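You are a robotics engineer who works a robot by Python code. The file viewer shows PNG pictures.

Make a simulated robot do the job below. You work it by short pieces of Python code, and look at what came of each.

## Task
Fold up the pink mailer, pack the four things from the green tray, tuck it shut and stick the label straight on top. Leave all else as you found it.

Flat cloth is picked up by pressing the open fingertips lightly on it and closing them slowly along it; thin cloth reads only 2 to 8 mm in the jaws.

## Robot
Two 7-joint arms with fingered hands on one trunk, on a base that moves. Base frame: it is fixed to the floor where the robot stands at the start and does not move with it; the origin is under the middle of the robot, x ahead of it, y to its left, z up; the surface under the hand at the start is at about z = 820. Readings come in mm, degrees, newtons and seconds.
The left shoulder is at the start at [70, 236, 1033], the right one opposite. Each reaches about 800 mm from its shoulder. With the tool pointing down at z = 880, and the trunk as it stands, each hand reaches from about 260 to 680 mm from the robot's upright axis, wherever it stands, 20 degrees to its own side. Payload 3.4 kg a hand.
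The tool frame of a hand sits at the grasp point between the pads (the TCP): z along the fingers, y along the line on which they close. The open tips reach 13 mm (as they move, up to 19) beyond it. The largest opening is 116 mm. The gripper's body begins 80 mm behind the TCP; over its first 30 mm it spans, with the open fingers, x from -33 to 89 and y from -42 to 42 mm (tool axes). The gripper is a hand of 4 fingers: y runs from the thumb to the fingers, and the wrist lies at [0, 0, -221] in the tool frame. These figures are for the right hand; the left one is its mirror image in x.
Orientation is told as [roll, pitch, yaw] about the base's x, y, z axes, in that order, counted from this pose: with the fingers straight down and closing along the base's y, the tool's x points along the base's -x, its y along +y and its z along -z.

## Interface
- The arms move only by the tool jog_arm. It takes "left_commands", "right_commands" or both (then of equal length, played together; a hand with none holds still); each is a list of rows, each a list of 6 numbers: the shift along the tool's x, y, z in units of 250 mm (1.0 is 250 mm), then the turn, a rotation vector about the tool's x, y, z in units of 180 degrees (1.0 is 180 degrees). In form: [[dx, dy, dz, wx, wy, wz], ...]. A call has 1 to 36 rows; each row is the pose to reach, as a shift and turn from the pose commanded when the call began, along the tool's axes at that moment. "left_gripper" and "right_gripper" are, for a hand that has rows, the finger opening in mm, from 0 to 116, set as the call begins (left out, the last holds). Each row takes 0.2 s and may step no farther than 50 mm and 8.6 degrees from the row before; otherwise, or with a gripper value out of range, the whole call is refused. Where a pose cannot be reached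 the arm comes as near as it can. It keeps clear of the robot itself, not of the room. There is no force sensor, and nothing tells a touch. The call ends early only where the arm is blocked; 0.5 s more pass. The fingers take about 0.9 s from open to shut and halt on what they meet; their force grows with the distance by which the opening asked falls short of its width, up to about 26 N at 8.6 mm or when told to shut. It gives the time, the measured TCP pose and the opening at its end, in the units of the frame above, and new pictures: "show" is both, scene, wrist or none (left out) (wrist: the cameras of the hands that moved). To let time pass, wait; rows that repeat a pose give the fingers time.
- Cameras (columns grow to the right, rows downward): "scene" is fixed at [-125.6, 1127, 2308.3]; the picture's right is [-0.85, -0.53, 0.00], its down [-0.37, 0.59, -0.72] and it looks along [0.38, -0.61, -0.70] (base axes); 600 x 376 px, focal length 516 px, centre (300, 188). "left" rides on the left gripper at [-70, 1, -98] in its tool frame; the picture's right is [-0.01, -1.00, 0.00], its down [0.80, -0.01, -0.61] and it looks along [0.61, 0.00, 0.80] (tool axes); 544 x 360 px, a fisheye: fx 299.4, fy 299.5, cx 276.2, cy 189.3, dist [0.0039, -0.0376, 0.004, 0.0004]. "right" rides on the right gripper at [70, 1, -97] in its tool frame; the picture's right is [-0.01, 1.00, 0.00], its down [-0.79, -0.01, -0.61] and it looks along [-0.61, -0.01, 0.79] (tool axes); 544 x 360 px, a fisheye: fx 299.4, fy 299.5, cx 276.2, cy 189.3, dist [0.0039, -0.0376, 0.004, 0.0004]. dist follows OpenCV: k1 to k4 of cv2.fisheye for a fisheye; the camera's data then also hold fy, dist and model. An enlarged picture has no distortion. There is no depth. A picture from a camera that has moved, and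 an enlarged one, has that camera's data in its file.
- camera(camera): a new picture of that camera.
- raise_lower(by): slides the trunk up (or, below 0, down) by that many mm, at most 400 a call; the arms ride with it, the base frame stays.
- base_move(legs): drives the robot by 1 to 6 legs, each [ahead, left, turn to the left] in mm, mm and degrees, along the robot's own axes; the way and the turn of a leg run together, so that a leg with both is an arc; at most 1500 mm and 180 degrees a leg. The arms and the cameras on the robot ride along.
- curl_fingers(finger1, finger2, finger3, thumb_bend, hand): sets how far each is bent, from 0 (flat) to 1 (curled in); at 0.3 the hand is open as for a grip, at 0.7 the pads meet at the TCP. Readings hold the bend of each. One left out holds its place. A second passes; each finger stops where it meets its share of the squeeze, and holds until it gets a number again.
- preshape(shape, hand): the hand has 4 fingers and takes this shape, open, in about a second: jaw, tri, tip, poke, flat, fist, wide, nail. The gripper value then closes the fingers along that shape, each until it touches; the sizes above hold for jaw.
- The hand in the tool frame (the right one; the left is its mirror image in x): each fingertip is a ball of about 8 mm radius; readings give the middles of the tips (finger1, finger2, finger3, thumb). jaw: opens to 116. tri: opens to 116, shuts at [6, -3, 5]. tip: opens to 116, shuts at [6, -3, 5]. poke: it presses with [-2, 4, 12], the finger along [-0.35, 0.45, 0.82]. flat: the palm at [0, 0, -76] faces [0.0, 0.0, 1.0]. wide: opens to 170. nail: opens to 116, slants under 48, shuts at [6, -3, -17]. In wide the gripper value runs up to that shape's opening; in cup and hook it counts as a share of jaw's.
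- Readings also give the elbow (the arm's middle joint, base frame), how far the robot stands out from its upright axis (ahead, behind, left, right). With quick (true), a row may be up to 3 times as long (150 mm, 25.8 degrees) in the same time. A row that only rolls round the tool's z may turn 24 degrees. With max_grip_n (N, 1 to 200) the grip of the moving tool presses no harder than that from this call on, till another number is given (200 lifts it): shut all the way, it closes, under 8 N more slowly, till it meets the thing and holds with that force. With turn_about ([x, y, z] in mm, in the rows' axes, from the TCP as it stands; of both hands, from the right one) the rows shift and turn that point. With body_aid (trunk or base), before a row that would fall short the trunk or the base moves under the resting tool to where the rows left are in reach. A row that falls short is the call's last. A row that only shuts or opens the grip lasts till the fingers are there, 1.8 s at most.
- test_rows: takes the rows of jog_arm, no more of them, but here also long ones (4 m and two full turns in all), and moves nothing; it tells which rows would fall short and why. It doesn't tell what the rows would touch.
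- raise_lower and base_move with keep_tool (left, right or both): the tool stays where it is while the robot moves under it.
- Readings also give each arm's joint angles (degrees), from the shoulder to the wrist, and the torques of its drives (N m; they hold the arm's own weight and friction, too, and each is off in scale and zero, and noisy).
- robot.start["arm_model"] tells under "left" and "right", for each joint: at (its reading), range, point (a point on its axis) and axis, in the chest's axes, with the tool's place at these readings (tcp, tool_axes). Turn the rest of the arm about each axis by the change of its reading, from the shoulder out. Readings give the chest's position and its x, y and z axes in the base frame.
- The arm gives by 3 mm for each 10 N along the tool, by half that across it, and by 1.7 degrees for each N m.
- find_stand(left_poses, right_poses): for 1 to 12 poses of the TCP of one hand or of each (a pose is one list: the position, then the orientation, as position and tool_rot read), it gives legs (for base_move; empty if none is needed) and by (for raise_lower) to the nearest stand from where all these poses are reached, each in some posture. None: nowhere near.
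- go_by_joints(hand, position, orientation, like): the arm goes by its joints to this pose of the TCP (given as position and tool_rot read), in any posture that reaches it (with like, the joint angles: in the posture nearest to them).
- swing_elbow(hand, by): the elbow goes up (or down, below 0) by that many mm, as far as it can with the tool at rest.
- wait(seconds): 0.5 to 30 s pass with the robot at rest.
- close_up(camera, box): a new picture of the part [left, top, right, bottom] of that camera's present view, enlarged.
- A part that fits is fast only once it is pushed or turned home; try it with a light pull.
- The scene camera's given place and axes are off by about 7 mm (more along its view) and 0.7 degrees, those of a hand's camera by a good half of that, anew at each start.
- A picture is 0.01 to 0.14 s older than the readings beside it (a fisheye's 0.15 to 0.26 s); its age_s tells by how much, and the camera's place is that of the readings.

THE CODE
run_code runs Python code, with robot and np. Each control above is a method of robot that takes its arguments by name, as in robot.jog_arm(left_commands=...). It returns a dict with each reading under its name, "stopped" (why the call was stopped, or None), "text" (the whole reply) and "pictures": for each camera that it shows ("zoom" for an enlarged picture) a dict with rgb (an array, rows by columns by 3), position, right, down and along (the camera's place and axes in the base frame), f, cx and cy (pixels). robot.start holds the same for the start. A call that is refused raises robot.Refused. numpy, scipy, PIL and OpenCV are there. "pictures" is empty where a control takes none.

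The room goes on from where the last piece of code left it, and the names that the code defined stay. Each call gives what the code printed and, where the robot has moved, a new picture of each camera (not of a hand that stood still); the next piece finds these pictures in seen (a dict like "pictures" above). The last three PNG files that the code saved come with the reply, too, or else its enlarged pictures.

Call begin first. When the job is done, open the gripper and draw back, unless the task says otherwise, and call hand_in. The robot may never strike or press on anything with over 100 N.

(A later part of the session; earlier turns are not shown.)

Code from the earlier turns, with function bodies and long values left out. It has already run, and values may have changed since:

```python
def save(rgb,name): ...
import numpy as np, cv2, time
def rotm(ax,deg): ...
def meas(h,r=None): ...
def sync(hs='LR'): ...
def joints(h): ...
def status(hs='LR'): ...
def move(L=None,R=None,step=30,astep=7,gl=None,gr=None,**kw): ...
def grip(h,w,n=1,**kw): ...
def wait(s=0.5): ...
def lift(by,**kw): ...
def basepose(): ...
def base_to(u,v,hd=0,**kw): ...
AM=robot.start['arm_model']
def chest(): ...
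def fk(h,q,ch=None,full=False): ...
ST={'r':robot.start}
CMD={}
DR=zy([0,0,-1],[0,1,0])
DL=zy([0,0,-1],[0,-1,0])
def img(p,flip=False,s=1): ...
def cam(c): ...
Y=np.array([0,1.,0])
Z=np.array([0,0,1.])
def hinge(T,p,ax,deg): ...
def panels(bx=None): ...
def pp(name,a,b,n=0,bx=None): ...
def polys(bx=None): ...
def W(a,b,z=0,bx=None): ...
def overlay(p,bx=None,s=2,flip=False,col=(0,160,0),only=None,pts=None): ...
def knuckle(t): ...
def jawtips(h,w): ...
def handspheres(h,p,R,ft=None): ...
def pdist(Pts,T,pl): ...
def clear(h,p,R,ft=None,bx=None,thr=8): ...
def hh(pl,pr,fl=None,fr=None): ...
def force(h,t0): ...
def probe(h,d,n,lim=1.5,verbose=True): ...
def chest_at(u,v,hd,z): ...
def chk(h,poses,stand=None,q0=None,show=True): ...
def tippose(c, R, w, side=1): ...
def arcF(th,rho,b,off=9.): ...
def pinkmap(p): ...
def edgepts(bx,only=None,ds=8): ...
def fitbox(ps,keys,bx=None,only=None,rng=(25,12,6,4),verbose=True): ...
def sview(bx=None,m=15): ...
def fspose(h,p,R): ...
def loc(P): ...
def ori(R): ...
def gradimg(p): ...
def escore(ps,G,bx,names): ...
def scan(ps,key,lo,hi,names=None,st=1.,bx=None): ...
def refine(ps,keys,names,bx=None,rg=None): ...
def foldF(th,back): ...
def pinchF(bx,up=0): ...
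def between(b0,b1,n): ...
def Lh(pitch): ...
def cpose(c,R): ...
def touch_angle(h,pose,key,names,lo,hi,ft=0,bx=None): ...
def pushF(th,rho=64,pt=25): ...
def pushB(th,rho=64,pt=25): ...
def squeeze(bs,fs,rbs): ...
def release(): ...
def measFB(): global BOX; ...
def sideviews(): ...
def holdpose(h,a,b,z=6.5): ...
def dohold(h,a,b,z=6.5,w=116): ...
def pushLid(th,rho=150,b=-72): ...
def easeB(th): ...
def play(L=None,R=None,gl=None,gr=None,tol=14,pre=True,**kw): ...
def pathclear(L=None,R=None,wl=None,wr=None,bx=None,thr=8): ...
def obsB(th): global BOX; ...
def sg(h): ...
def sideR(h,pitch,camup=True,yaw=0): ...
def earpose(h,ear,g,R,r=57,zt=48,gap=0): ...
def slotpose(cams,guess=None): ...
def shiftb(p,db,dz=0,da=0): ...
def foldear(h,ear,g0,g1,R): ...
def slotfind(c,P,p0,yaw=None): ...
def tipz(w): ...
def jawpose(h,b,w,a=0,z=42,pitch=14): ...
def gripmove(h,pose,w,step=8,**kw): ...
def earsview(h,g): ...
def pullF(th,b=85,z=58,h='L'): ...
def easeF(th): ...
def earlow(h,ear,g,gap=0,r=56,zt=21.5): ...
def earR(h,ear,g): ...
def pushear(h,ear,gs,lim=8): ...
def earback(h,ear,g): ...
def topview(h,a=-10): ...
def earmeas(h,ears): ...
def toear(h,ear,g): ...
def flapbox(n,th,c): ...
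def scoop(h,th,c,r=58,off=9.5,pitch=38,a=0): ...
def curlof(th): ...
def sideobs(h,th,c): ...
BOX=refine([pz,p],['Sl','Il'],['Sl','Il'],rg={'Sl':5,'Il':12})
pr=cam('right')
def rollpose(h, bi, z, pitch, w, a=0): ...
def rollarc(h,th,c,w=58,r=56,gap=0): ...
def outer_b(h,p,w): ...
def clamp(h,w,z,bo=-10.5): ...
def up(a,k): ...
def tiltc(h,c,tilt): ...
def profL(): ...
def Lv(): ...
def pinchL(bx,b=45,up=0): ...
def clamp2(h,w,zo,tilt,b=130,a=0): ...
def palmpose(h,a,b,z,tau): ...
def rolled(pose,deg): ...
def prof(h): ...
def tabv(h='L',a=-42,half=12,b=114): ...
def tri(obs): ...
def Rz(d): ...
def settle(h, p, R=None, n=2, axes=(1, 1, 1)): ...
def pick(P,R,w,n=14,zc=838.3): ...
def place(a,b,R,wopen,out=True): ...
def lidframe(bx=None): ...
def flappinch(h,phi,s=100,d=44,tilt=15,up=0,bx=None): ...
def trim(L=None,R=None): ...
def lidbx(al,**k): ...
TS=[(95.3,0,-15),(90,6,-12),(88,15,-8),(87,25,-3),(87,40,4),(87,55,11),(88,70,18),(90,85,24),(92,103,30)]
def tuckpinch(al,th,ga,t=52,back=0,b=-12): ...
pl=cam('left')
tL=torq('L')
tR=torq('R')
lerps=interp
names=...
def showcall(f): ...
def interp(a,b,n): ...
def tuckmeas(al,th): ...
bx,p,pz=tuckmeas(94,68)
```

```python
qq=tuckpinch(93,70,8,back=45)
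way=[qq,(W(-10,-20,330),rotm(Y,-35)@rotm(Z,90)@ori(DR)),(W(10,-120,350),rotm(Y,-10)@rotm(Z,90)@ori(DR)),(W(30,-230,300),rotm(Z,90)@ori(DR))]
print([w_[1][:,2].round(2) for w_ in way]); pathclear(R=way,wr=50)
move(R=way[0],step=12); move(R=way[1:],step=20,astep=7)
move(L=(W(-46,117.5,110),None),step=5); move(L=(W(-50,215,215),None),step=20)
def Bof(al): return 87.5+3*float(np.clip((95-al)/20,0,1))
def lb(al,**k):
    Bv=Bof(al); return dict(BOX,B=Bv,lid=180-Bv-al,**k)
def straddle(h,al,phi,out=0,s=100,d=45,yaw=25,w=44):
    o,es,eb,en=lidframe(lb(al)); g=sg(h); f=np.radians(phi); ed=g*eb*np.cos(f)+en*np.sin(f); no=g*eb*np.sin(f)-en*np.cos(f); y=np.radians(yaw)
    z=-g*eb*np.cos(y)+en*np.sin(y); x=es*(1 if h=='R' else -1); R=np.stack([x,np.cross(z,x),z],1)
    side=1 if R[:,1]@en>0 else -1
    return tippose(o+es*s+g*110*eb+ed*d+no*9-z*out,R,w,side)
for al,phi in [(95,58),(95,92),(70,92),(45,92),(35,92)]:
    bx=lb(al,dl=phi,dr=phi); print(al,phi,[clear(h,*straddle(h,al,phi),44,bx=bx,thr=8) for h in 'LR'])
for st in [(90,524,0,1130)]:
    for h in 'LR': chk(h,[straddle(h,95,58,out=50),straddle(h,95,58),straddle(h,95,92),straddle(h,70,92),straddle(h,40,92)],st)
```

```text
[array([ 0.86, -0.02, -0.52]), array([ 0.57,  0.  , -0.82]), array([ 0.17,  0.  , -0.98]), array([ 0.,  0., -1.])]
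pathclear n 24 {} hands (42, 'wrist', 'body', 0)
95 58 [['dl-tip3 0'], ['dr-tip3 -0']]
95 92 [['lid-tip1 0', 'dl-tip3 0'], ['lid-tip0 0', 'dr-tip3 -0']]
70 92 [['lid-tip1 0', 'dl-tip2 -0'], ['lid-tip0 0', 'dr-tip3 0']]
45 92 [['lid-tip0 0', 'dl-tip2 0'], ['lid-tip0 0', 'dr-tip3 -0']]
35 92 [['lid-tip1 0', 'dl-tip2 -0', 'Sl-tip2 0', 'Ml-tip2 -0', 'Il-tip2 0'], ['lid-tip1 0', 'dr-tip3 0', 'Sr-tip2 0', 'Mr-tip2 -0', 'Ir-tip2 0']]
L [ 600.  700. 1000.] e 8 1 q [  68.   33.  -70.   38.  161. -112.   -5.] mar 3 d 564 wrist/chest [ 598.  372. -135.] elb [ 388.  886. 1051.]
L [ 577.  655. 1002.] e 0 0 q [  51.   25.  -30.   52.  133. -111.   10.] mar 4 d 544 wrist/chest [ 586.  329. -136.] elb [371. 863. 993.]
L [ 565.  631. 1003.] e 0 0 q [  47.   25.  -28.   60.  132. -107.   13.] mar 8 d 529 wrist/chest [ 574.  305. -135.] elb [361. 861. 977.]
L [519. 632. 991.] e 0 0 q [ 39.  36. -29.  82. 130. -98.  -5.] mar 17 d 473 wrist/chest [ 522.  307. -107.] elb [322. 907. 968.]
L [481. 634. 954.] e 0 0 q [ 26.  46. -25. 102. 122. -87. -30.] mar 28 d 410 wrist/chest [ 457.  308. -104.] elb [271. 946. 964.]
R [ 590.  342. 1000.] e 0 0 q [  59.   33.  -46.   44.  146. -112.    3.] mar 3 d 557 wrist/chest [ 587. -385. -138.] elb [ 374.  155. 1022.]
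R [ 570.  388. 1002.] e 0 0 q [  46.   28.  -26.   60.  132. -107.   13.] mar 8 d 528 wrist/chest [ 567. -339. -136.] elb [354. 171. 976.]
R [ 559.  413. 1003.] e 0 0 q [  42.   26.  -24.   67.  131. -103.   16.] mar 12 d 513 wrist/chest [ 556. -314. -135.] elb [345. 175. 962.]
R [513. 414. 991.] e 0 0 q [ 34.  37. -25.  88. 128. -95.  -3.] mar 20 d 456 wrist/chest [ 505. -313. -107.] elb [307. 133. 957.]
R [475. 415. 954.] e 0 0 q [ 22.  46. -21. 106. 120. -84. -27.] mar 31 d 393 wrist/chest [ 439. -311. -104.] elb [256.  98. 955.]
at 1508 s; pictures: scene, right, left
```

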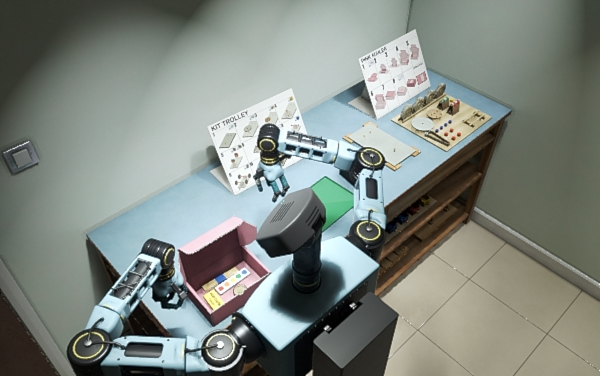

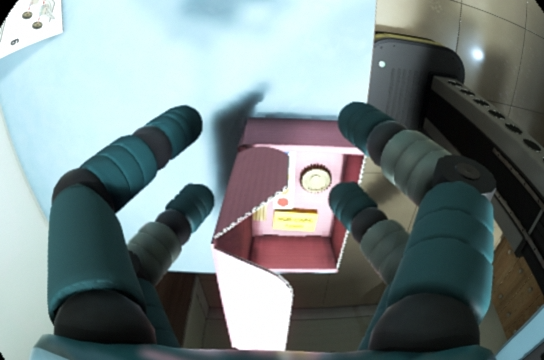

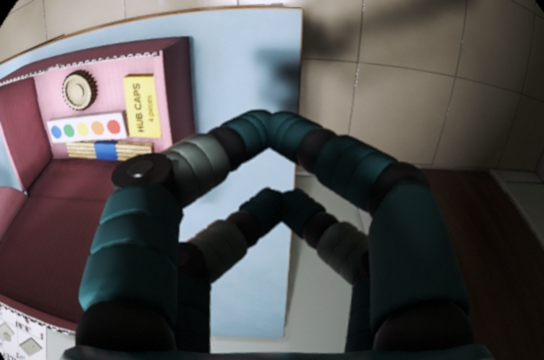

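```python
import inspect
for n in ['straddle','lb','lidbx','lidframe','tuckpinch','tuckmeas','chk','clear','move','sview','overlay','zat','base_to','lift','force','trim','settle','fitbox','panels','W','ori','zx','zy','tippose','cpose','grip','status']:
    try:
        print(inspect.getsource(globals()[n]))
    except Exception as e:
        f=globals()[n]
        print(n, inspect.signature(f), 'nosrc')
print(BOX)
status()
```

```text
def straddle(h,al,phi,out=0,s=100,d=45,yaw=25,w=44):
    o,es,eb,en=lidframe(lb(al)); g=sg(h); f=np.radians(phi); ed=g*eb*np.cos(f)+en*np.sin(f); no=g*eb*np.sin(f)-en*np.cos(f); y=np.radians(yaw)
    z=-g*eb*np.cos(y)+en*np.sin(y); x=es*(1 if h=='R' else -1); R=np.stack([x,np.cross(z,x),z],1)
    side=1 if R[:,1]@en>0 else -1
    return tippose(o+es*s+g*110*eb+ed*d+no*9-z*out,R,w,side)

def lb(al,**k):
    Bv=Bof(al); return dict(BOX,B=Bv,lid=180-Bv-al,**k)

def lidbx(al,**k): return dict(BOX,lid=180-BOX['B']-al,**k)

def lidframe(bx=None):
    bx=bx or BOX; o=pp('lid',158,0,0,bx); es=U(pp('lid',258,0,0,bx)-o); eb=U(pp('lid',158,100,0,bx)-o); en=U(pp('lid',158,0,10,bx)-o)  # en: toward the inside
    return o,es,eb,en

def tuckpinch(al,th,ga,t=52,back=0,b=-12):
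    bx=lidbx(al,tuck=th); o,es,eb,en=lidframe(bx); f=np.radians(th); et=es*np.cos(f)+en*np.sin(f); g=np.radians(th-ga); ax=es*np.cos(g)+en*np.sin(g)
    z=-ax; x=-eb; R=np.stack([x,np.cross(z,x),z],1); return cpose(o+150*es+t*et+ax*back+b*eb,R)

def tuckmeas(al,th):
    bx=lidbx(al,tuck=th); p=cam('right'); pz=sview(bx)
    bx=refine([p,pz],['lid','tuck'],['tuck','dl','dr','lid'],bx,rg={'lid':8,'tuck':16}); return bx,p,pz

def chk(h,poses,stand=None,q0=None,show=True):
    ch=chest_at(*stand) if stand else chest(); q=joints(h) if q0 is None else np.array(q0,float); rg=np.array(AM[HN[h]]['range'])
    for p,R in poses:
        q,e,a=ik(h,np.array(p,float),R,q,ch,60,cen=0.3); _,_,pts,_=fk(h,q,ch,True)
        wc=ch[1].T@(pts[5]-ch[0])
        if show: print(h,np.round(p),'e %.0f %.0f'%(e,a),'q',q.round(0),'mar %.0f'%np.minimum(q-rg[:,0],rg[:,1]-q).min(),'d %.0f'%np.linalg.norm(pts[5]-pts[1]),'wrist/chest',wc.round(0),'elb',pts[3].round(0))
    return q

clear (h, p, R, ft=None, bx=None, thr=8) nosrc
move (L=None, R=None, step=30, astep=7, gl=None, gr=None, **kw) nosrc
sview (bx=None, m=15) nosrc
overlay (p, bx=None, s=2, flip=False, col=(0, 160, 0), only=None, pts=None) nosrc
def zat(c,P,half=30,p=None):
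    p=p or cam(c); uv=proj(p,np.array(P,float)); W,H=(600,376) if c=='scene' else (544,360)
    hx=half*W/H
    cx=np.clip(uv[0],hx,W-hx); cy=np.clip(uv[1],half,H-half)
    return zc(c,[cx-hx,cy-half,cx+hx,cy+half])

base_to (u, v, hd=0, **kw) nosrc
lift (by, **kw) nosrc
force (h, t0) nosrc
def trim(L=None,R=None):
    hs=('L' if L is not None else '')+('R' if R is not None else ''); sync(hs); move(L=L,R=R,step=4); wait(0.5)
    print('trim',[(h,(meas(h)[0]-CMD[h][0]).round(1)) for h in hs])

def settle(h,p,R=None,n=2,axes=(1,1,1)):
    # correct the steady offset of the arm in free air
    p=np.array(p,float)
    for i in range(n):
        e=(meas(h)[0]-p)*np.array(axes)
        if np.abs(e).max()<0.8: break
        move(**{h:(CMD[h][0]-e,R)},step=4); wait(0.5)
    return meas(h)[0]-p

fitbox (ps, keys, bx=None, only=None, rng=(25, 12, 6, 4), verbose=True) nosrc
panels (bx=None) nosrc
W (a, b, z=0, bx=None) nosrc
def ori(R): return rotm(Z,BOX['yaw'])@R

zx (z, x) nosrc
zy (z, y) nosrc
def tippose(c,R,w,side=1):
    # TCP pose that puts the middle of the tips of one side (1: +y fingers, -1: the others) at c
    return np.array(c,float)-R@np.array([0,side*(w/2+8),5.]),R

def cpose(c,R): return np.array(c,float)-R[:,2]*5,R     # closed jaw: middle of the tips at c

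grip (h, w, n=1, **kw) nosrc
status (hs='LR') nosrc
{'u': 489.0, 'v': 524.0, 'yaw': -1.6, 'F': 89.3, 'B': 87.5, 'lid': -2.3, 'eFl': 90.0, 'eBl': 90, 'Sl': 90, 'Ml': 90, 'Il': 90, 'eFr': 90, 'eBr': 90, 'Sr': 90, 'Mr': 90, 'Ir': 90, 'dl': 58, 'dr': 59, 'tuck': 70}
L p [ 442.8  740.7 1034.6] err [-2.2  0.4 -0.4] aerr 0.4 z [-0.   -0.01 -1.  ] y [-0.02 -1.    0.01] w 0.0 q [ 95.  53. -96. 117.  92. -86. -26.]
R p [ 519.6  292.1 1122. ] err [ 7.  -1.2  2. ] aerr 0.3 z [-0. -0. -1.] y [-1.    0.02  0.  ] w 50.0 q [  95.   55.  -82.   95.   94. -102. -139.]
at 1508 s; pictures: none, as the robot has not moved
```

```python
ps=cam('scene'); pz=sview()
save(img(ps,2) if 's' in inspect.signature(img).parameters else img(ps),'a.png') if False else None
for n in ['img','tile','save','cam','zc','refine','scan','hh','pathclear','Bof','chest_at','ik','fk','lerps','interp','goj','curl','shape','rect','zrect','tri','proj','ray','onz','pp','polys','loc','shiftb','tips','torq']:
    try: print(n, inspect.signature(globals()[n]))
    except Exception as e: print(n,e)
from PIL import Image
Image.fromarray(ps['rgb']).resize((1200,752),Image.LANCZOS).save('a.png')
o=overlay(pz); print(type(o))
```

```text
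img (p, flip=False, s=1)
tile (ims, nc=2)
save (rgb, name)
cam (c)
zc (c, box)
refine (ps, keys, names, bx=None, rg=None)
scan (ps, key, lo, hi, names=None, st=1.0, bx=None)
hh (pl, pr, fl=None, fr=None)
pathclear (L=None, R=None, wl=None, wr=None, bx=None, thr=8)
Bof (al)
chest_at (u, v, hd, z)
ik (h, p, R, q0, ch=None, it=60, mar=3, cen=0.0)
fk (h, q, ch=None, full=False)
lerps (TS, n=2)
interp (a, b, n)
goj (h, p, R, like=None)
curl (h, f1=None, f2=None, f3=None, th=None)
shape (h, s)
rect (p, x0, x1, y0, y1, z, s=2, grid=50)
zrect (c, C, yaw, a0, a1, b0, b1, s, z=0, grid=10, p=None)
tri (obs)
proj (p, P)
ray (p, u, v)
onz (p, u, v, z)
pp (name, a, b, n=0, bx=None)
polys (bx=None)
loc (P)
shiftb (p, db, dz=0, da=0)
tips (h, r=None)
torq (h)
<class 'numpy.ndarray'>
at 1508 s; pictures: a.png
```

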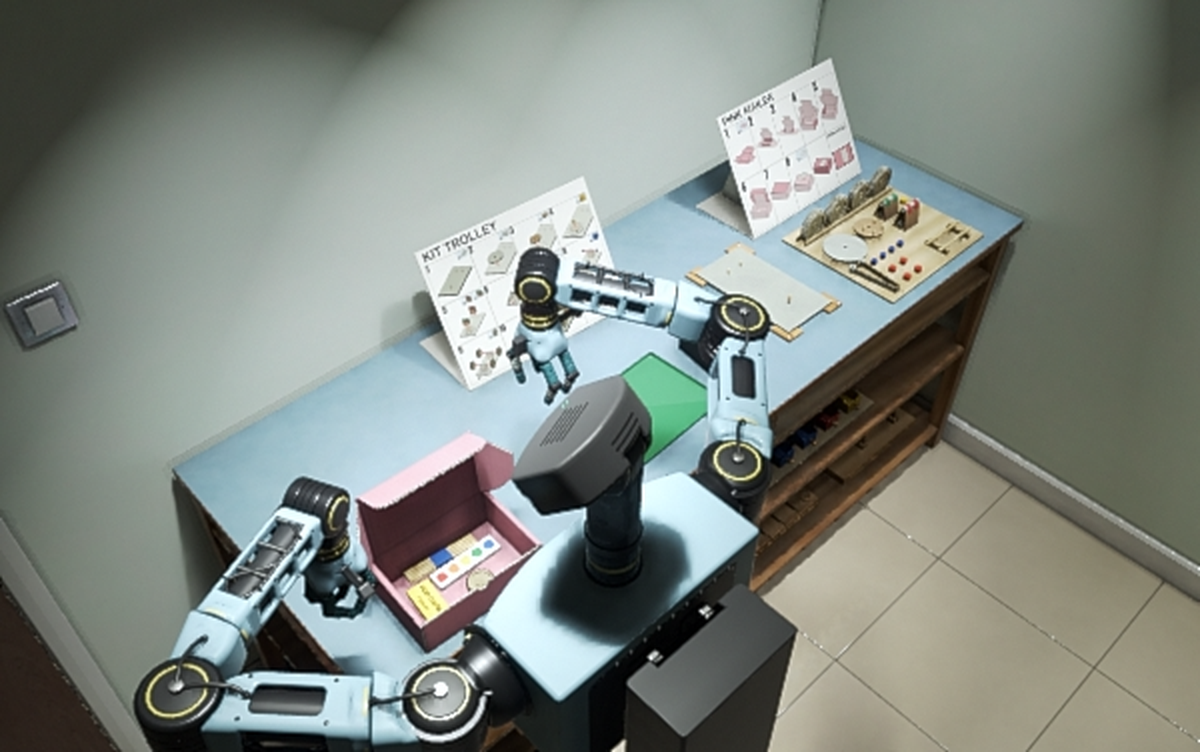

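```python
save(overlay(pz),'a.png')
print([ (al,round(Bof(al),1)) for al in (95,80,60,45,30,10,0)])
for stand in [(95,524,0,1130),(100,524,0,1160),(100,524,0,1190)]:
    print(stand)
    for h in 'LR':
        P=[straddle(h,95,58,out=30),straddle(h,95,58),straddle(h,95,92),straddle(h,70,92),straddle(h,45,92),straddle(h,45,92,out=50)]
        chk(h,P,stand=stand)
```

```text
[(95, 87.5), (80, 89.8), (60, 90.5), (45, 90.5), (30, 90.5), (10, 90.5), (0, 90.5)]
(95, 524, 0, 1130)
L [ 591.  682. 1001.] e 0 0 q [  61.   31.  -51.   43.  148. -112.    2.] mar 3 d 558 wrist/chest [ 594.  356. -137.] elb [ 387.  880. 1027.]
L [ 577.  655. 1002.] e 0 0 q [  50.   26.  -29.   54.  133. -110.   11.] mar 5 d 540 wrist/chest [ 581.  329. -136.] elb [372. 866. 988.]
L [ 565.  631. 1003.] e 0 0 q [  46.   25.  -28.   62.  132. -106.   14.] mar 9 d 524 wrist/chest [ 569.  305. -135.] elb [362. 864. 973.]
L [519. 632. 991.] e 0 0 q [ 38.  36. -29.  84. 130. -98.  -5.] mar 17 d 468 wrist/chest [ 517.  307. -107.] elb [323. 910. 966.]
L [486. 633. 962.] e 0 0 q [ 28.  45. -25. 100. 124. -89. -26.] mar 26 d 415 wrist/chest [ 463.  308. -102.] elb [281. 943. 964.]
L [502. 678. 977.] e 0 0 q [ 32.  49. -25.  94. 129. -94. -29.] mar 21 d 437 wrist/chest [479. 353. -87.] elb [285. 956. 984.]
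R [ 582.  361. 1001.] e 0 0 q [  49.   30.  -29.   54.  135. -110.   10.] mar 5 d 540 wrist/chest [ 574. -366. -137.] elb [365. 162. 991.]
R [ 570.  388. 1002.] e 0 0 q [  44.   28.  -25.   63.  132. -106.   14.] mar 9 d 523 wrist/chest [ 562. -339. -136.] elb [354. 168. 972.]
R [ 559.  413. 1003.] e 0 0 q [  41.   27.  -24.   69.  131. -102.   16.] mar 13 d 508 wrist/chest [ 551. -314. -135.] elb [346. 173. 959.]
R [513. 414. 991.] e 0 0 q [ 33.  37. -24.  89. 128. -95.  -2.] mar 20 d 452 wrist/chest [ 500. -313. -107.] elb [308. 131. 956.]
R [480. 415. 962.] e 0 0 q [ 23.  45. -21. 105. 122. -86. -23.] mar 29 d 398 wrist/chest [ 445. -312. -102.] elb [266. 101. 955.]
R [493. 369. 977.] e 0 0 q [ 26.  49. -19.  99. 127. -91. -26.] mar 24 d 418 wrist/chest [ 459. -357.  -87.] elb [268.  86. 974.]
(100, 524, 0, 1160)
L [ 591.  682. 1001.] e 0 0 q [  60.   31.  -57.   40.  150. -112.   -4.] mar 3 d 561 wrist/chest [ 589.  356. -167.] elb [ 391.  878. 1053.]
L [ 577.  655. 1002.] e 0 0 q [  48.   26.  -31.   52.  132. -111.    6.] mar 4 d 543 wrist/chest [ 576.  329. -166.] elb [ 372.  865. 1011.]
L [ 565.  631. 1003.] e 0 0 q [  44.   26.  -30.   60.  131. -106.    9.] mar 9 d 528 wrist/chest [ 564.  305. -165.] elb [361. 864. 996.]
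L [519. 632. 991.] e 0 0 q [ 35.  37. -30.  83. 129. -97.  -9.] mar 18 d 471 wrist/chest [ 512.  307. -137.] elb [320. 911. 989.]
L [486. 633. 962.] e 0 0 q [ 25.  45. -26.  99. 123. -88. -30.] mar 27 d 418 wrist/chest [ 458.  308. -132.] elb [276. 942. 987.]
L [502. 678. 977.] e 0 0 q [ 29.  49. -26.  93. 128. -93. -33.] mar 22 d 439 wrist/chest [ 474.  353. -117.] elb [ 281.  956. 1006.]
R [ 582.  361. 1001.] e 0 0 q [  48.   30.  -31.   52.  134. -111.    5.] mar 4 d 544 wrist/chest [ 569. -366. -167.] elb [ 365.  163. 1014.]
R [ 570.  388. 1002.] e 0 0 q [  42.   28.  -27.   61.  132. -107.    9.] mar 8 d 527 wrist/chest [ 557. -339. -166.] elb [353. 168. 995.]
R [ 559.  413. 1003.] e 0 0 q [  39.   27.  -26.   67.  130. -103.   12.] mar 12 d 512 wrist/chest [ 546. -314. -165.] elb [344. 172. 983.]
R [513. 414. 991.] e 0 0 q [ 30.  37. -26.  88. 127. -94.  -7.] mar 21 d 455 wrist/chest [ 495. -313. -137.] elb [304. 130. 979.]
R [480. 415. 962.] e 0 0 q [ 20.  45. -22. 104. 120. -85. -27.] mar 30 d 402 wrist/chest [ 440. -312. -132.] elb [261. 101. 979.]
R [493. 369. 977.] e 0 0 q [ 22.  49. -20.  98. 126. -90. -30.] mar 25 d 421 wrist/chest [ 454. -357. -117.] elb [263.  86. 997.]
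(100, 524, 0, 1190)
L [ 591.  682. 1001.] e 2 0 q [  64.   30.  -75.   34.  161. -112.  -13.] mar 3 d 568 wrist/chest [ 587.  355. -196.] elb [ 397.  871. 1089.]
L [ 577.  655. 1002.] e 0 0 q [  48.   25.  -34.   46.  131. -112.    0.] mar 3 d 553 wrist/chest [ 576.  329. -196.] elb [ 375.  858. 1040.]
L [ 565.  631. 1003.] e 0 0 q [  44.   25.  -32.   55.  130. -107.    4.] mar 8 d 538 wrist/chest [ 564.  305. -195.] elb [ 362.  859. 1024.]
L [519. 632. 991.] e 0 0 q [ 34.  36. -32.  80. 128. -97. -14.] mar 18 d 481 wrist/chest [ 512.  307. -167.] elb [ 317.  908. 1015.]
L [486. 633. 962.] e 0 0 q [ 23.  44. -28.  96. 121. -87. -34.] mar 28 d 429 wrist/chest [ 458.  308. -162.] elb [ 273.  939. 1012.]
L [502. 678. 977.] e 0 0 q [ 27.  48. -28.  90. 126. -93. -37.] mar 22 d 448 wrist/chest [ 474.  353. -147.] elb [ 279.  952. 1030.]
R [ 582.  361. 1001.] e 0 0 q [  48.   29.  -35.   46.  134. -112.   -1.] mar 3 d 554 wrist/chest [ 569. -366. -197.] elb [ 369.  170. 1043.]
R [ 570.  388. 1002.] e 0 0 q [  42.   27.  -29.   56.  131. -108.    4.] mar 7 d 537 wrist/chest [ 557. -339. -196.] elb [ 354.  173. 1023.]
R [ 559.  413. 1003.] e 0 0 q [  38.   27.  -28.   63.  129. -104.    7.] mar 11 d 522 wrist/chest [ 546. -314. -195.] elb [ 344.  176. 1010.]
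R [513. 414. 991.] e 0 0 q [ 29.  37. -28.  85. 126. -94. -12.] mar 21 d 465 wrist/chest [ 495. -313. -167.] elb [ 301.  133. 1005.]
R [480. 415. 962.] e 0 0 q [ 18.  44. -24. 101. 119. -85. -32.] mar 30 d 413 wrist/chest [ 440. -312. -162.] elb [ 256.  104. 1004.]
R [493. 369. 977.] e 0 0 q [ 21.  48. -22.  96. 124. -90. -34.] mar 25 d 430 wrist/chest [ 454. -357. -147.] elb [ 260.   89. 1022.]
at 1508 s; pictures: a.png
```

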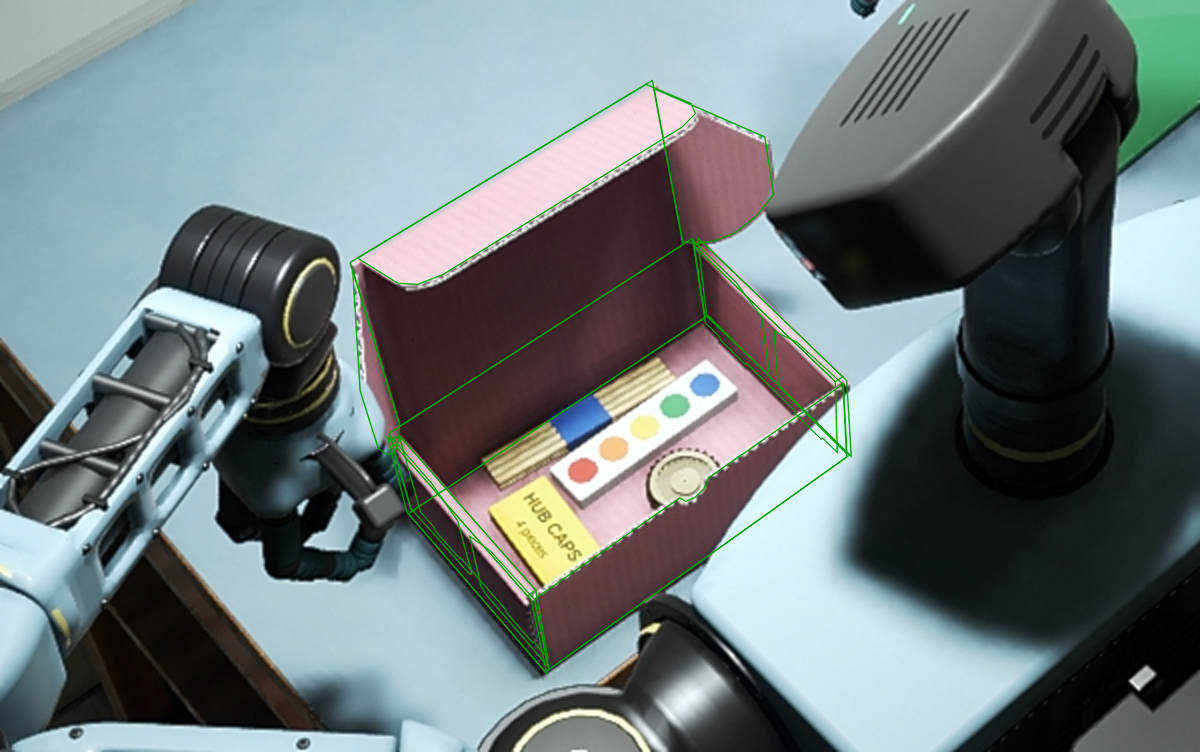

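```python
print(basepose(), chest()[0])
RR=CMD['R'][1]
move(L=[(W(-50,300,250),ori(DL)),(W(-40,310,330),ori(DL))],R=[(W(-20,-250,330),RR),(W(-40,-240,330),RR)])
move(R=(W(-40,-240,330),ori(DR)))
status()
base_to(95,524,0)
print(basepose())
lift(1135-chest()[0][2])
print(chest()[0]); status()
for h in 'LR': print(h,loc(meas(h)[0]))
```

```text
(np.float64(25.202899311274688), np.float64(561.3457703290421), np.float64(0.3999999999999986)) [  28.57936019  561.12325756 1261.4       ]
L p [ 452.5  833.  1151. ] err [-5.1 -2.   1. ] aerr 0.4 z [-0.   -0.01 -1.  ] y [-0.02 -1.    0.01] w 0.0 q [ 107.   65.  -89.  111.  103. -102.  -42.]
R p [ 448.2  281.8 1151.7] err [ 5.9 -3.4  1.7] aerr 0.5 z [-0.01 -0.01 -1.  ] y [ 0.02  1.   -0.01] w 50.0 q [ 101.   66.  -82.  112.  101. -106.  -42.]
(np.float64(95.80401215882902), np.float64(522.7048222986573), np.float64(0.1999999999999993))
[  95.93730045  524.50266385 1133.2       ]
L p [ 521.5  796.8 1026.2] err [0. 0. 0.] aerr 0.0 z [-0.   -0.01 -1.  ] y [-0.02 -1.    0.01] w 0.0 q [ 107.   65.  -89.  111.  103. -102.  -42.]
R p [ 516.2  245.5 1028.4] err [0. 0. 0.] aerr 0.0 z [-0.01 -0.01 -1.  ] y [ 0.02  1.   -0.01] w 50.0 q [ 101.   66.  -82.  112.  101. -106.  -42.]
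L [ 24.89863655 273.61645051 206.2       ]
R [  34.94817923 -277.60533489  208.4       ]
at 1518 s; pictures: scene, right, left
```

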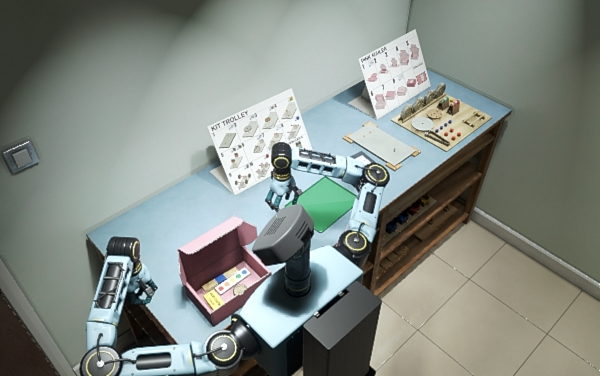

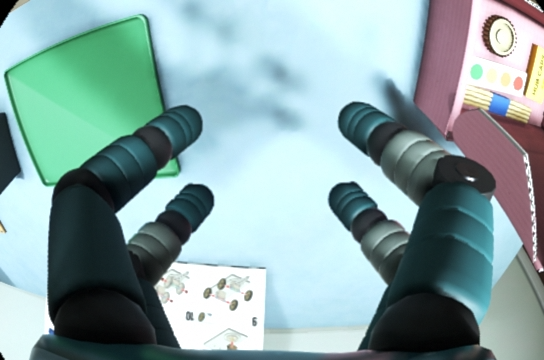

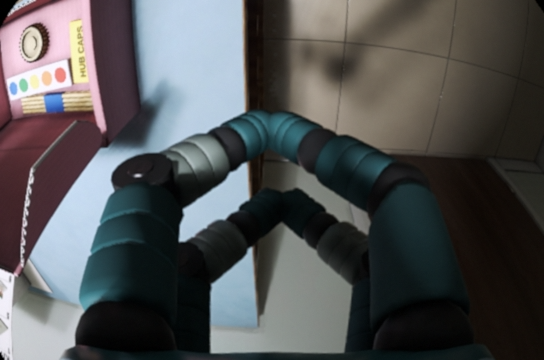

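```python
PRE={}
for h in 'LR':
    R0=straddle(h,95,58,yaw=0)[1]
    PRE[h]=(W(30,sg(h)*225,195),R0)
    P=interp(CMD[h],PRE[h],5)+interp(PRE[h],straddle(h,95,58,out=20),4)
    chk(h,P)
    for p,R in P: print(loc(p).round(), clear(h,p,R,44,bx=lb(95)))
```

```text
L [ 522.  787. 1024.] e 0 0 q [ 105.   62.  -92.   96.  119. -102.  -38.] mar 13 d 429 wrist/chest [477. 318. 100.] elb [ 310.  988. 1172.]
L [ 523.  777. 1022.] e 0 0 q [  91.   62.  -82.   86.  130. -104.  -29.] mar 11 d 462 wrist/chest [506. 368.  61.] elb [ 315.  988. 1142.]
L [ 524.  768. 1019.] e 0 0 q [  68.   62.  -59.   82.  138. -103.  -15.] mar 12 d 475 wrist/chest [508. 412.   5.] elb [ 306.  990. 1093.]
L [ 525.  758. 1017.] e 0 0 q [  35.   55.  -21.   84.  136. -101.    4.] mar 14 d 467 wrist/chest [484. 439. -58.] elb [ 280.  978. 1014.]
L [ 525.  748. 1015.] e 0 0 q [ 13.  39.   6.  93. 130. -95.  24.] mar 20 d 440 wrist/chest [ 437.  444. -117.] elb [239. 934. 935.]
L [ 541.  729. 1012.] e 0 0 q [ 23.  38.  -3.  84. 131. -98.  22.] mar 17 d 466 wrist/chest [ 476.  423. -123.] elb [273. 926. 945.]
L [ 556.  710. 1008.] e 0 0 q [  33.   36.  -13.   75.  132. -102.   18.] mar 13 d 494 wrist/chest [ 515.  399. -128.] elb [308. 914. 959.]
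L [ 571.  692. 1005.] e 0 0 q [  43.   32.  -22.   63.  133. -107.   14.] mar 8 d 522 wrist/chest [ 553.  373. -133.] elb [344. 895. 977.]
L [ 586.  673. 1001.] e 0 0 q [  55.   28.  -39.   47.  139. -112.    6.] mar 3 d 552 wrist/chest [ 590.  345. -139.] elb [ 381.  874. 1011.]
[ 26. 264. 204.] []
[ 27. 254. 202.] []
[ 28. 244. 199.] []
[ 29. 235. 197.] []
[ 30. 225. 195.] []
[ 46. 207. 192.] []
[ 62. 188. 188.] []
[ 77. 170. 185.] []
[ 93. 151. 181.] []
R [ 515.  256. 1026.] e 0 0 q [ 105.   65.  -91.   98.  118. -103.  -35.] mar 12 d 421 wrist/chest [ 466. -327.  102.] elb [ 304.   53. 1169.]
R [ 515.  267. 1023.] e 0 0 q [  91.   66.  -80.   90.  130. -102.  -26.] mar 13 d 450 wrist/chest [ 490. -379.   63.] elb [ 304.   50. 1139.]
R [ 514.  277. 1020.] e 0 0 q [  65.   67.  -57.   87.  138. -100.  -13.] mar 15 d 459 wrist/chest [ 488. -422.    6.] elb [ 289.   45. 1092.]
R [ 513.  288. 1018.] e 0 0 q [ 27.  57. -13.  90. 136. -97.   6.] mar 18 d 448 wrist/chest [ 459. -448.  -57.] elb [ 259.   62. 1007.]
R [ 513.  298. 1015.] e 0 0 q [  7.  38.  12.  99. 129. -92.  26.] mar 23 d 419 wrist/chest [ 409. -449. -117.] elb [218. 115. 925.]
R [ 529.  316. 1012.] e 0 0 q [ 16.  38.   2.  91. 130. -95.  24.] mar 20 d 445 wrist/chest [ 450. -430. -123.] elb [252. 119. 934.]
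R [ 545.  334. 1008.] e 0 0 q [ 26.  37.  -7.  82. 131. -99.  21.] mar 16 d 474 wrist/chest [ 490. -409. -128.] elb [288. 128. 946.]
R [ 562.  352. 1005.] e 0 0 q [  36.   34.  -17.   71.  132. -104.   17.] mar 11 d 503 wrist/chest [ 530. -385. -133.] elb [324. 142. 962.]
R [ 578.  370. 1001.] e 0 0 q [  47.   29.  -26.   57.  133. -109.   12.] mar 6 d 534 wrist/chest [ 569. -359. -139.] elb [361. 165. 984.]
[  34. -267.  206.] []
[  33. -257.  203.] []
[  32. -246.  200.] []
[  31. -236.  198.] []
[  30. -225.  195.] []
[  46. -207.  192.] []
[  62. -188.  188.] []
[  77. -170.  185.] []
[  93. -151.  181.] []
at 1518 s; pictures: none, as the robot has not moved
```

```python
move(L=PRE['L'],R=PRE['R'],gl=44,gr=44)
trim(L=PRE['L'],R=PRE['R'])
status()
pl=cam('left'); pr=cam('right')
save(overlay(pl,lb(95)),'a.png'); save(overlay(pr,lb(95)),'b.png')
```

```text
STOPPED: None ['L', 'R']
time: 1522.0
left_position: [706.1, 584.3, 1013.9]
left_tool_rot: [-87.9, -84.9, -17.3]
left_gripper_width: 43.9
left_shape: jaw
left_bend: [0.55, 0.55, 0.55, 0.55]
left_fingertips: [[-19.0, 30.3, 5.3], [19.4, 28.5, 5.4], [19.4, -29.6, 5.4], [-19.3, -30.0, 5.2]]
left_joint angles: [26.3, 72.6, -34.8, 94.7, 165.2, -75.8, -1.0]
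left_joint torques: [9.34, 11.62, 8.61, 1.23, 0.75, -0.07, -0.05]
left_e
L p [ 528.2  749.  1013.9] err [ 2.9  0.9 -1.1] aerr 124.7 z [ 1.    0.   -0.06] y [ 0.06 -0.09  0.99] w 43.9 q [ 26.  73. -35.  95. 165. -76.  -1.]
R p [ 511.8  297.3 1012.8] err [-0.9 -1.  -2.2] aerr 122.7 z [ 0.99 -0.   -0.11] y [-0.11  0.09 -0.99] w 44.0 q [ 14.  74. -24.  98. 165. -76.  -2.]
Traceback (most recent call last):
  File "code176", line 2, in <module>
    move(L=PRE['L'],R=PRE['R'],gl=44,gr=44)
    ~~~~^^^^^^^^^^^^^^^^^^^^^^^^^^^^^^^^^^^
RuntimeError: stopped
at 1522 s; pictures: scene, right, left
```

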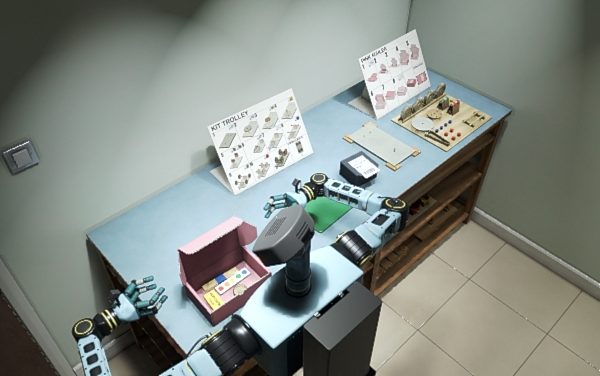

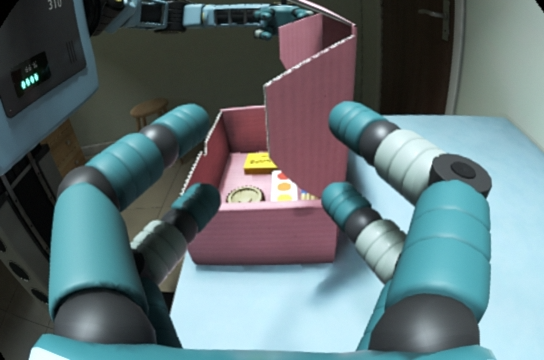

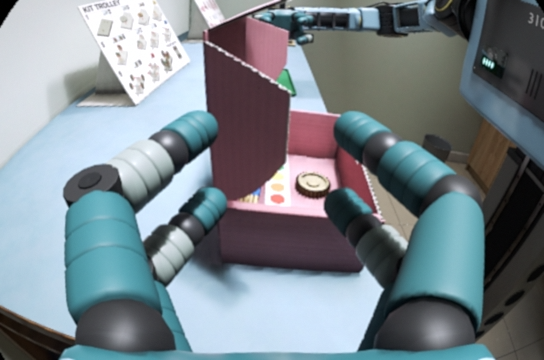

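```python
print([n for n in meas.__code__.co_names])
R0=np.diag([-1.,1,-1])
status()
for h,c in (('L','left'),('R','right')):
    print(h, meas(h)[1].round(3).tolist(), CMD[h][1].round(3).tolist())
used=set()
import types
for n,f in list(globals().items()):
    if isinstance(f,types.FunctionType):
        def names(co):
            s=set(co.co_names)
            for k in co.co_consts:
                if isinstance(k,types.CodeType): s|=names(k)
            return s
        used|={x for x in names(f.__code__) if x in globals() and not isinstance(globals()[x],(types.FunctionType,types.ModuleType))}
print(sorted(used))
```

```text
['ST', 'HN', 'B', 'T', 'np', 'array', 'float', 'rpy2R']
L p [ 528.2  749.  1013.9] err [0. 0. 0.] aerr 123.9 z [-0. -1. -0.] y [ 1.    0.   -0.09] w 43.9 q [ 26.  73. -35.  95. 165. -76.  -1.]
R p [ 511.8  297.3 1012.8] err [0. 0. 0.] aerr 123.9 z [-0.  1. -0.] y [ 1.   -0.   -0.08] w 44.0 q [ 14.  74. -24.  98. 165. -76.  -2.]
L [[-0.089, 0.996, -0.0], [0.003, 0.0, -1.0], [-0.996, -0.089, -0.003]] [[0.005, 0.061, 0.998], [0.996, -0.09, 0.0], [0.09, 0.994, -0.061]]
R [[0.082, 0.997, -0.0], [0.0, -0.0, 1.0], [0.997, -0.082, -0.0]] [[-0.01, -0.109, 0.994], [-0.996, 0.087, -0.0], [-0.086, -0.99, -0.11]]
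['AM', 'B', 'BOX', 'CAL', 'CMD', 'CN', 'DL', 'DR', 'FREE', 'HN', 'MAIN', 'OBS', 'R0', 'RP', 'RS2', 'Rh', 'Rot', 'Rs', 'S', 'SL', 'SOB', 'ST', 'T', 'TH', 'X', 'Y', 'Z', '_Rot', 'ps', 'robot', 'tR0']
at 1522 s; pictures: none, as the robot has not moved
```

```python
sync('LR')
trim(L=PRE['L'],R=PRE['R'])
status()
pl=cam('left'); pr=cam('right')
save(overlay(pl,lb(95)),'a.png'); save(overlay(pr,lb(95)),'b.png')
```

```text
trim [('L', array([-0.1, -1.4,  0.8])), ('R', array([0.8, 0.1, 0.5]))]
L p [ 525.2  746.6 1015.8] err [-0.1 -1.4  0.8] aerr 0.3 z [-0.03 -1.    0.  ] y [ 1.   -0.03 -0.09] w 43.9 q [ 25.  71. -33.  94. 164. -78.   0.]
R p [ 513.5  298.4 1015.5] err [0.8 0.1 0.5] aerr 0.5 z [ 0.03  1.   -0.  ] y [ 0.99 -0.03 -0.1 ] w 44.0 q [ 11.  75. -20.  99. 165. -74.  -1.]
at 1523 s; pictures: scene, left, a.png, b.png
```

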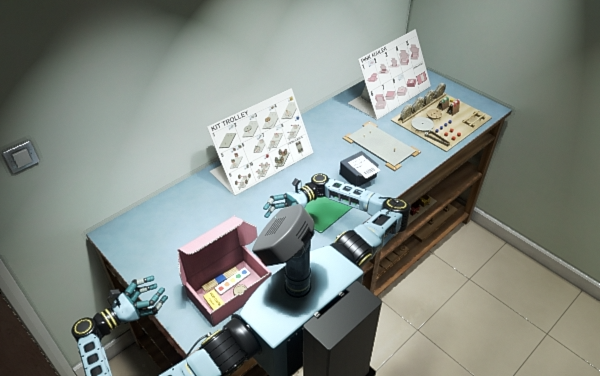

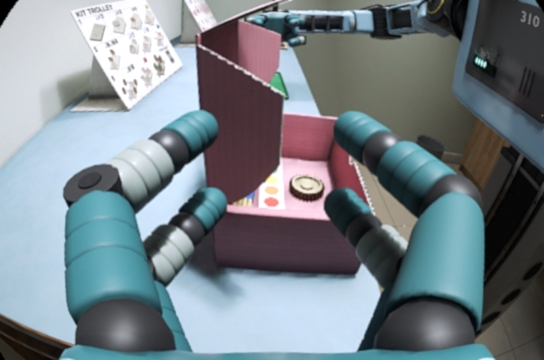

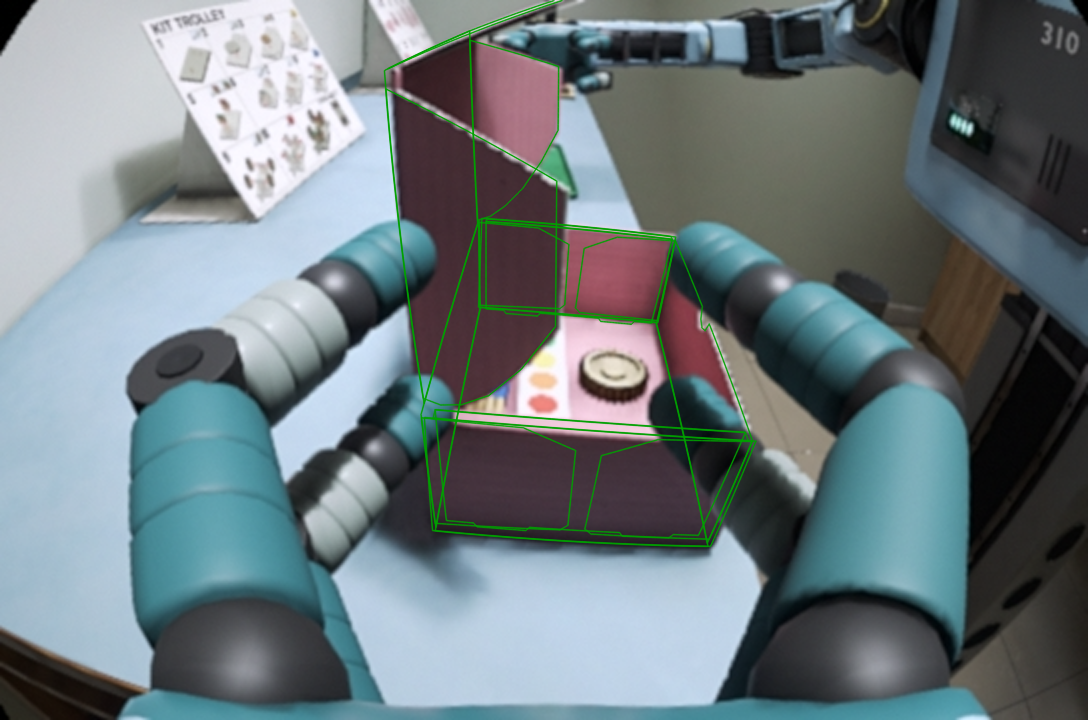

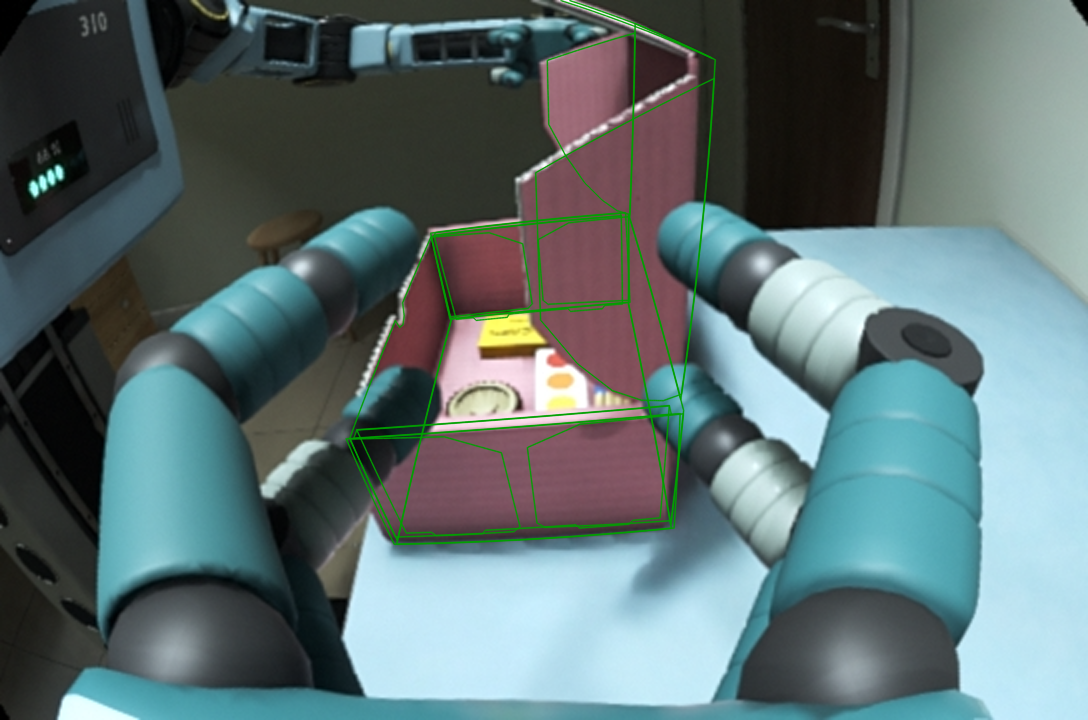

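```python
print(AM['left']['range'])
pz=sview()
bx=refine([pl,pr,pz],['u','v','yaw','lid','B','dl','dr','tuck'],None,lb(94),rg={'u':3,'v':3,'yaw':1.5,'lid':4,'B':2,'dl':6,'dr':6,'tuck':6})
print({k:round(float(v),1) for k,v in bx.items()})
save(overlay(pl,bx),'a.png'); save(overlay(pr,bx),'b.png'); save(overlay(pz,bx),'c.png')
```

```text
[[-66.0, 170.0], [-23.0, 147.0], [-147.0, 147.0], [2.0, 144.0], [-164.0, 164.0], [-115.0, 115.0], [-172.0, 172.0]]
Traceback (most recent call last):
  File "code179", line 4, in <module>
    bx=refine([pl,pr,pz],['u','v','yaw','lid','B','dl','dr','tuck'],None,lb(94),rg={'u':3,'v':3,'yaw':1.5,'lid':4,'B':2,'dl':6,'dr':6,'tuck':6})
TypeError: 'NoneType' object is not iterable
at 1523 s; pictures: 2499_zoom.png
```

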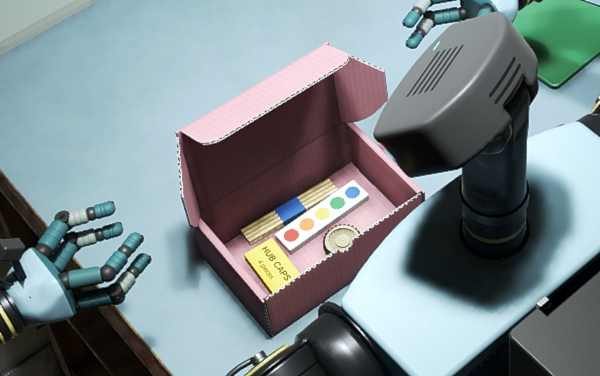

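```python
print(list(panels().keys()))
print(ST['left_elbow'],ST['right_elbow'])
bx=refine([pl,pr,pz],['lid','dl','dr','tuck'],['lid','dl','dr','tuck'],lb(94),rg={'lid':4,'dl':6,'dr':6,'tuck':6})
print({k:round(float(v),1) for k,v in bx.items()})
save(overlay(pl,bx),'a.png'); save(overlay(pr,bx),'b.png'); save(overlay(pz,bx),'c.png')
```

```text
['base', 'F', 'B', 'lid', 'tuck', 'eFl', 'eBl', 'dl', 'Sl', 'Ml', 'Il', 'eFr', 'eBr', 'dr', 'Sr', 'Mr', 'Ir']
Traceback (most recent call last):
  File "code180", line 3, in <module>
    print(ST['left_elbow'],ST['right_elbow'])
          ~~^^^^^^^^^^^^^^
KeyError: 'left_elbow'
at 1523 s; pictures: none, as the robot has not moved
```

```python
print(list(ST.keys()))
for h in 'LR': print(fk(h,joints(h),chest(),True)[2][3].round())
bx=refine([pl,pr,pz],['lid','dl','dr','tuck'],['lid','dl','dr','tuck'],lb(94),rg={'lid':4,'dl':6,'dr':6,'tuck':6})
print({k:round(float(v),1) for k,v in bx.items()})
save(overlay(pl,bx),'a.png'); save(overlay(pr,bx),'b.png'); save(overlay(pz,bx),'c.png')
```

```text
['r']
[ 230. 1014. 1049.]
[ 207.   27. 1056.]
refine {'lid': -1.15, 'dl': 59.5, 'dr': 61.25, 'tuck': 70.38}
{'u': 489.0, 'v': 524.0, 'yaw': -1.6, 'F': 89.3, 'B': 87.7, 'lid': -1.1, 'eFl': 90.0, 'eBl': 90.0, 'Sl': 90.0, 'Ml': 90.0, 'Il': 90.0, 'eFr': 90.0, 'eBr': 90.0, 'Sr': 90.0, 'Mr': 90.0, 'Ir': 90.0, 'dl': 59.5, 'dr': 61.2, 'tuck': 70.4}
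at 1523 s; pictures: a.png, b.png, c.png
```

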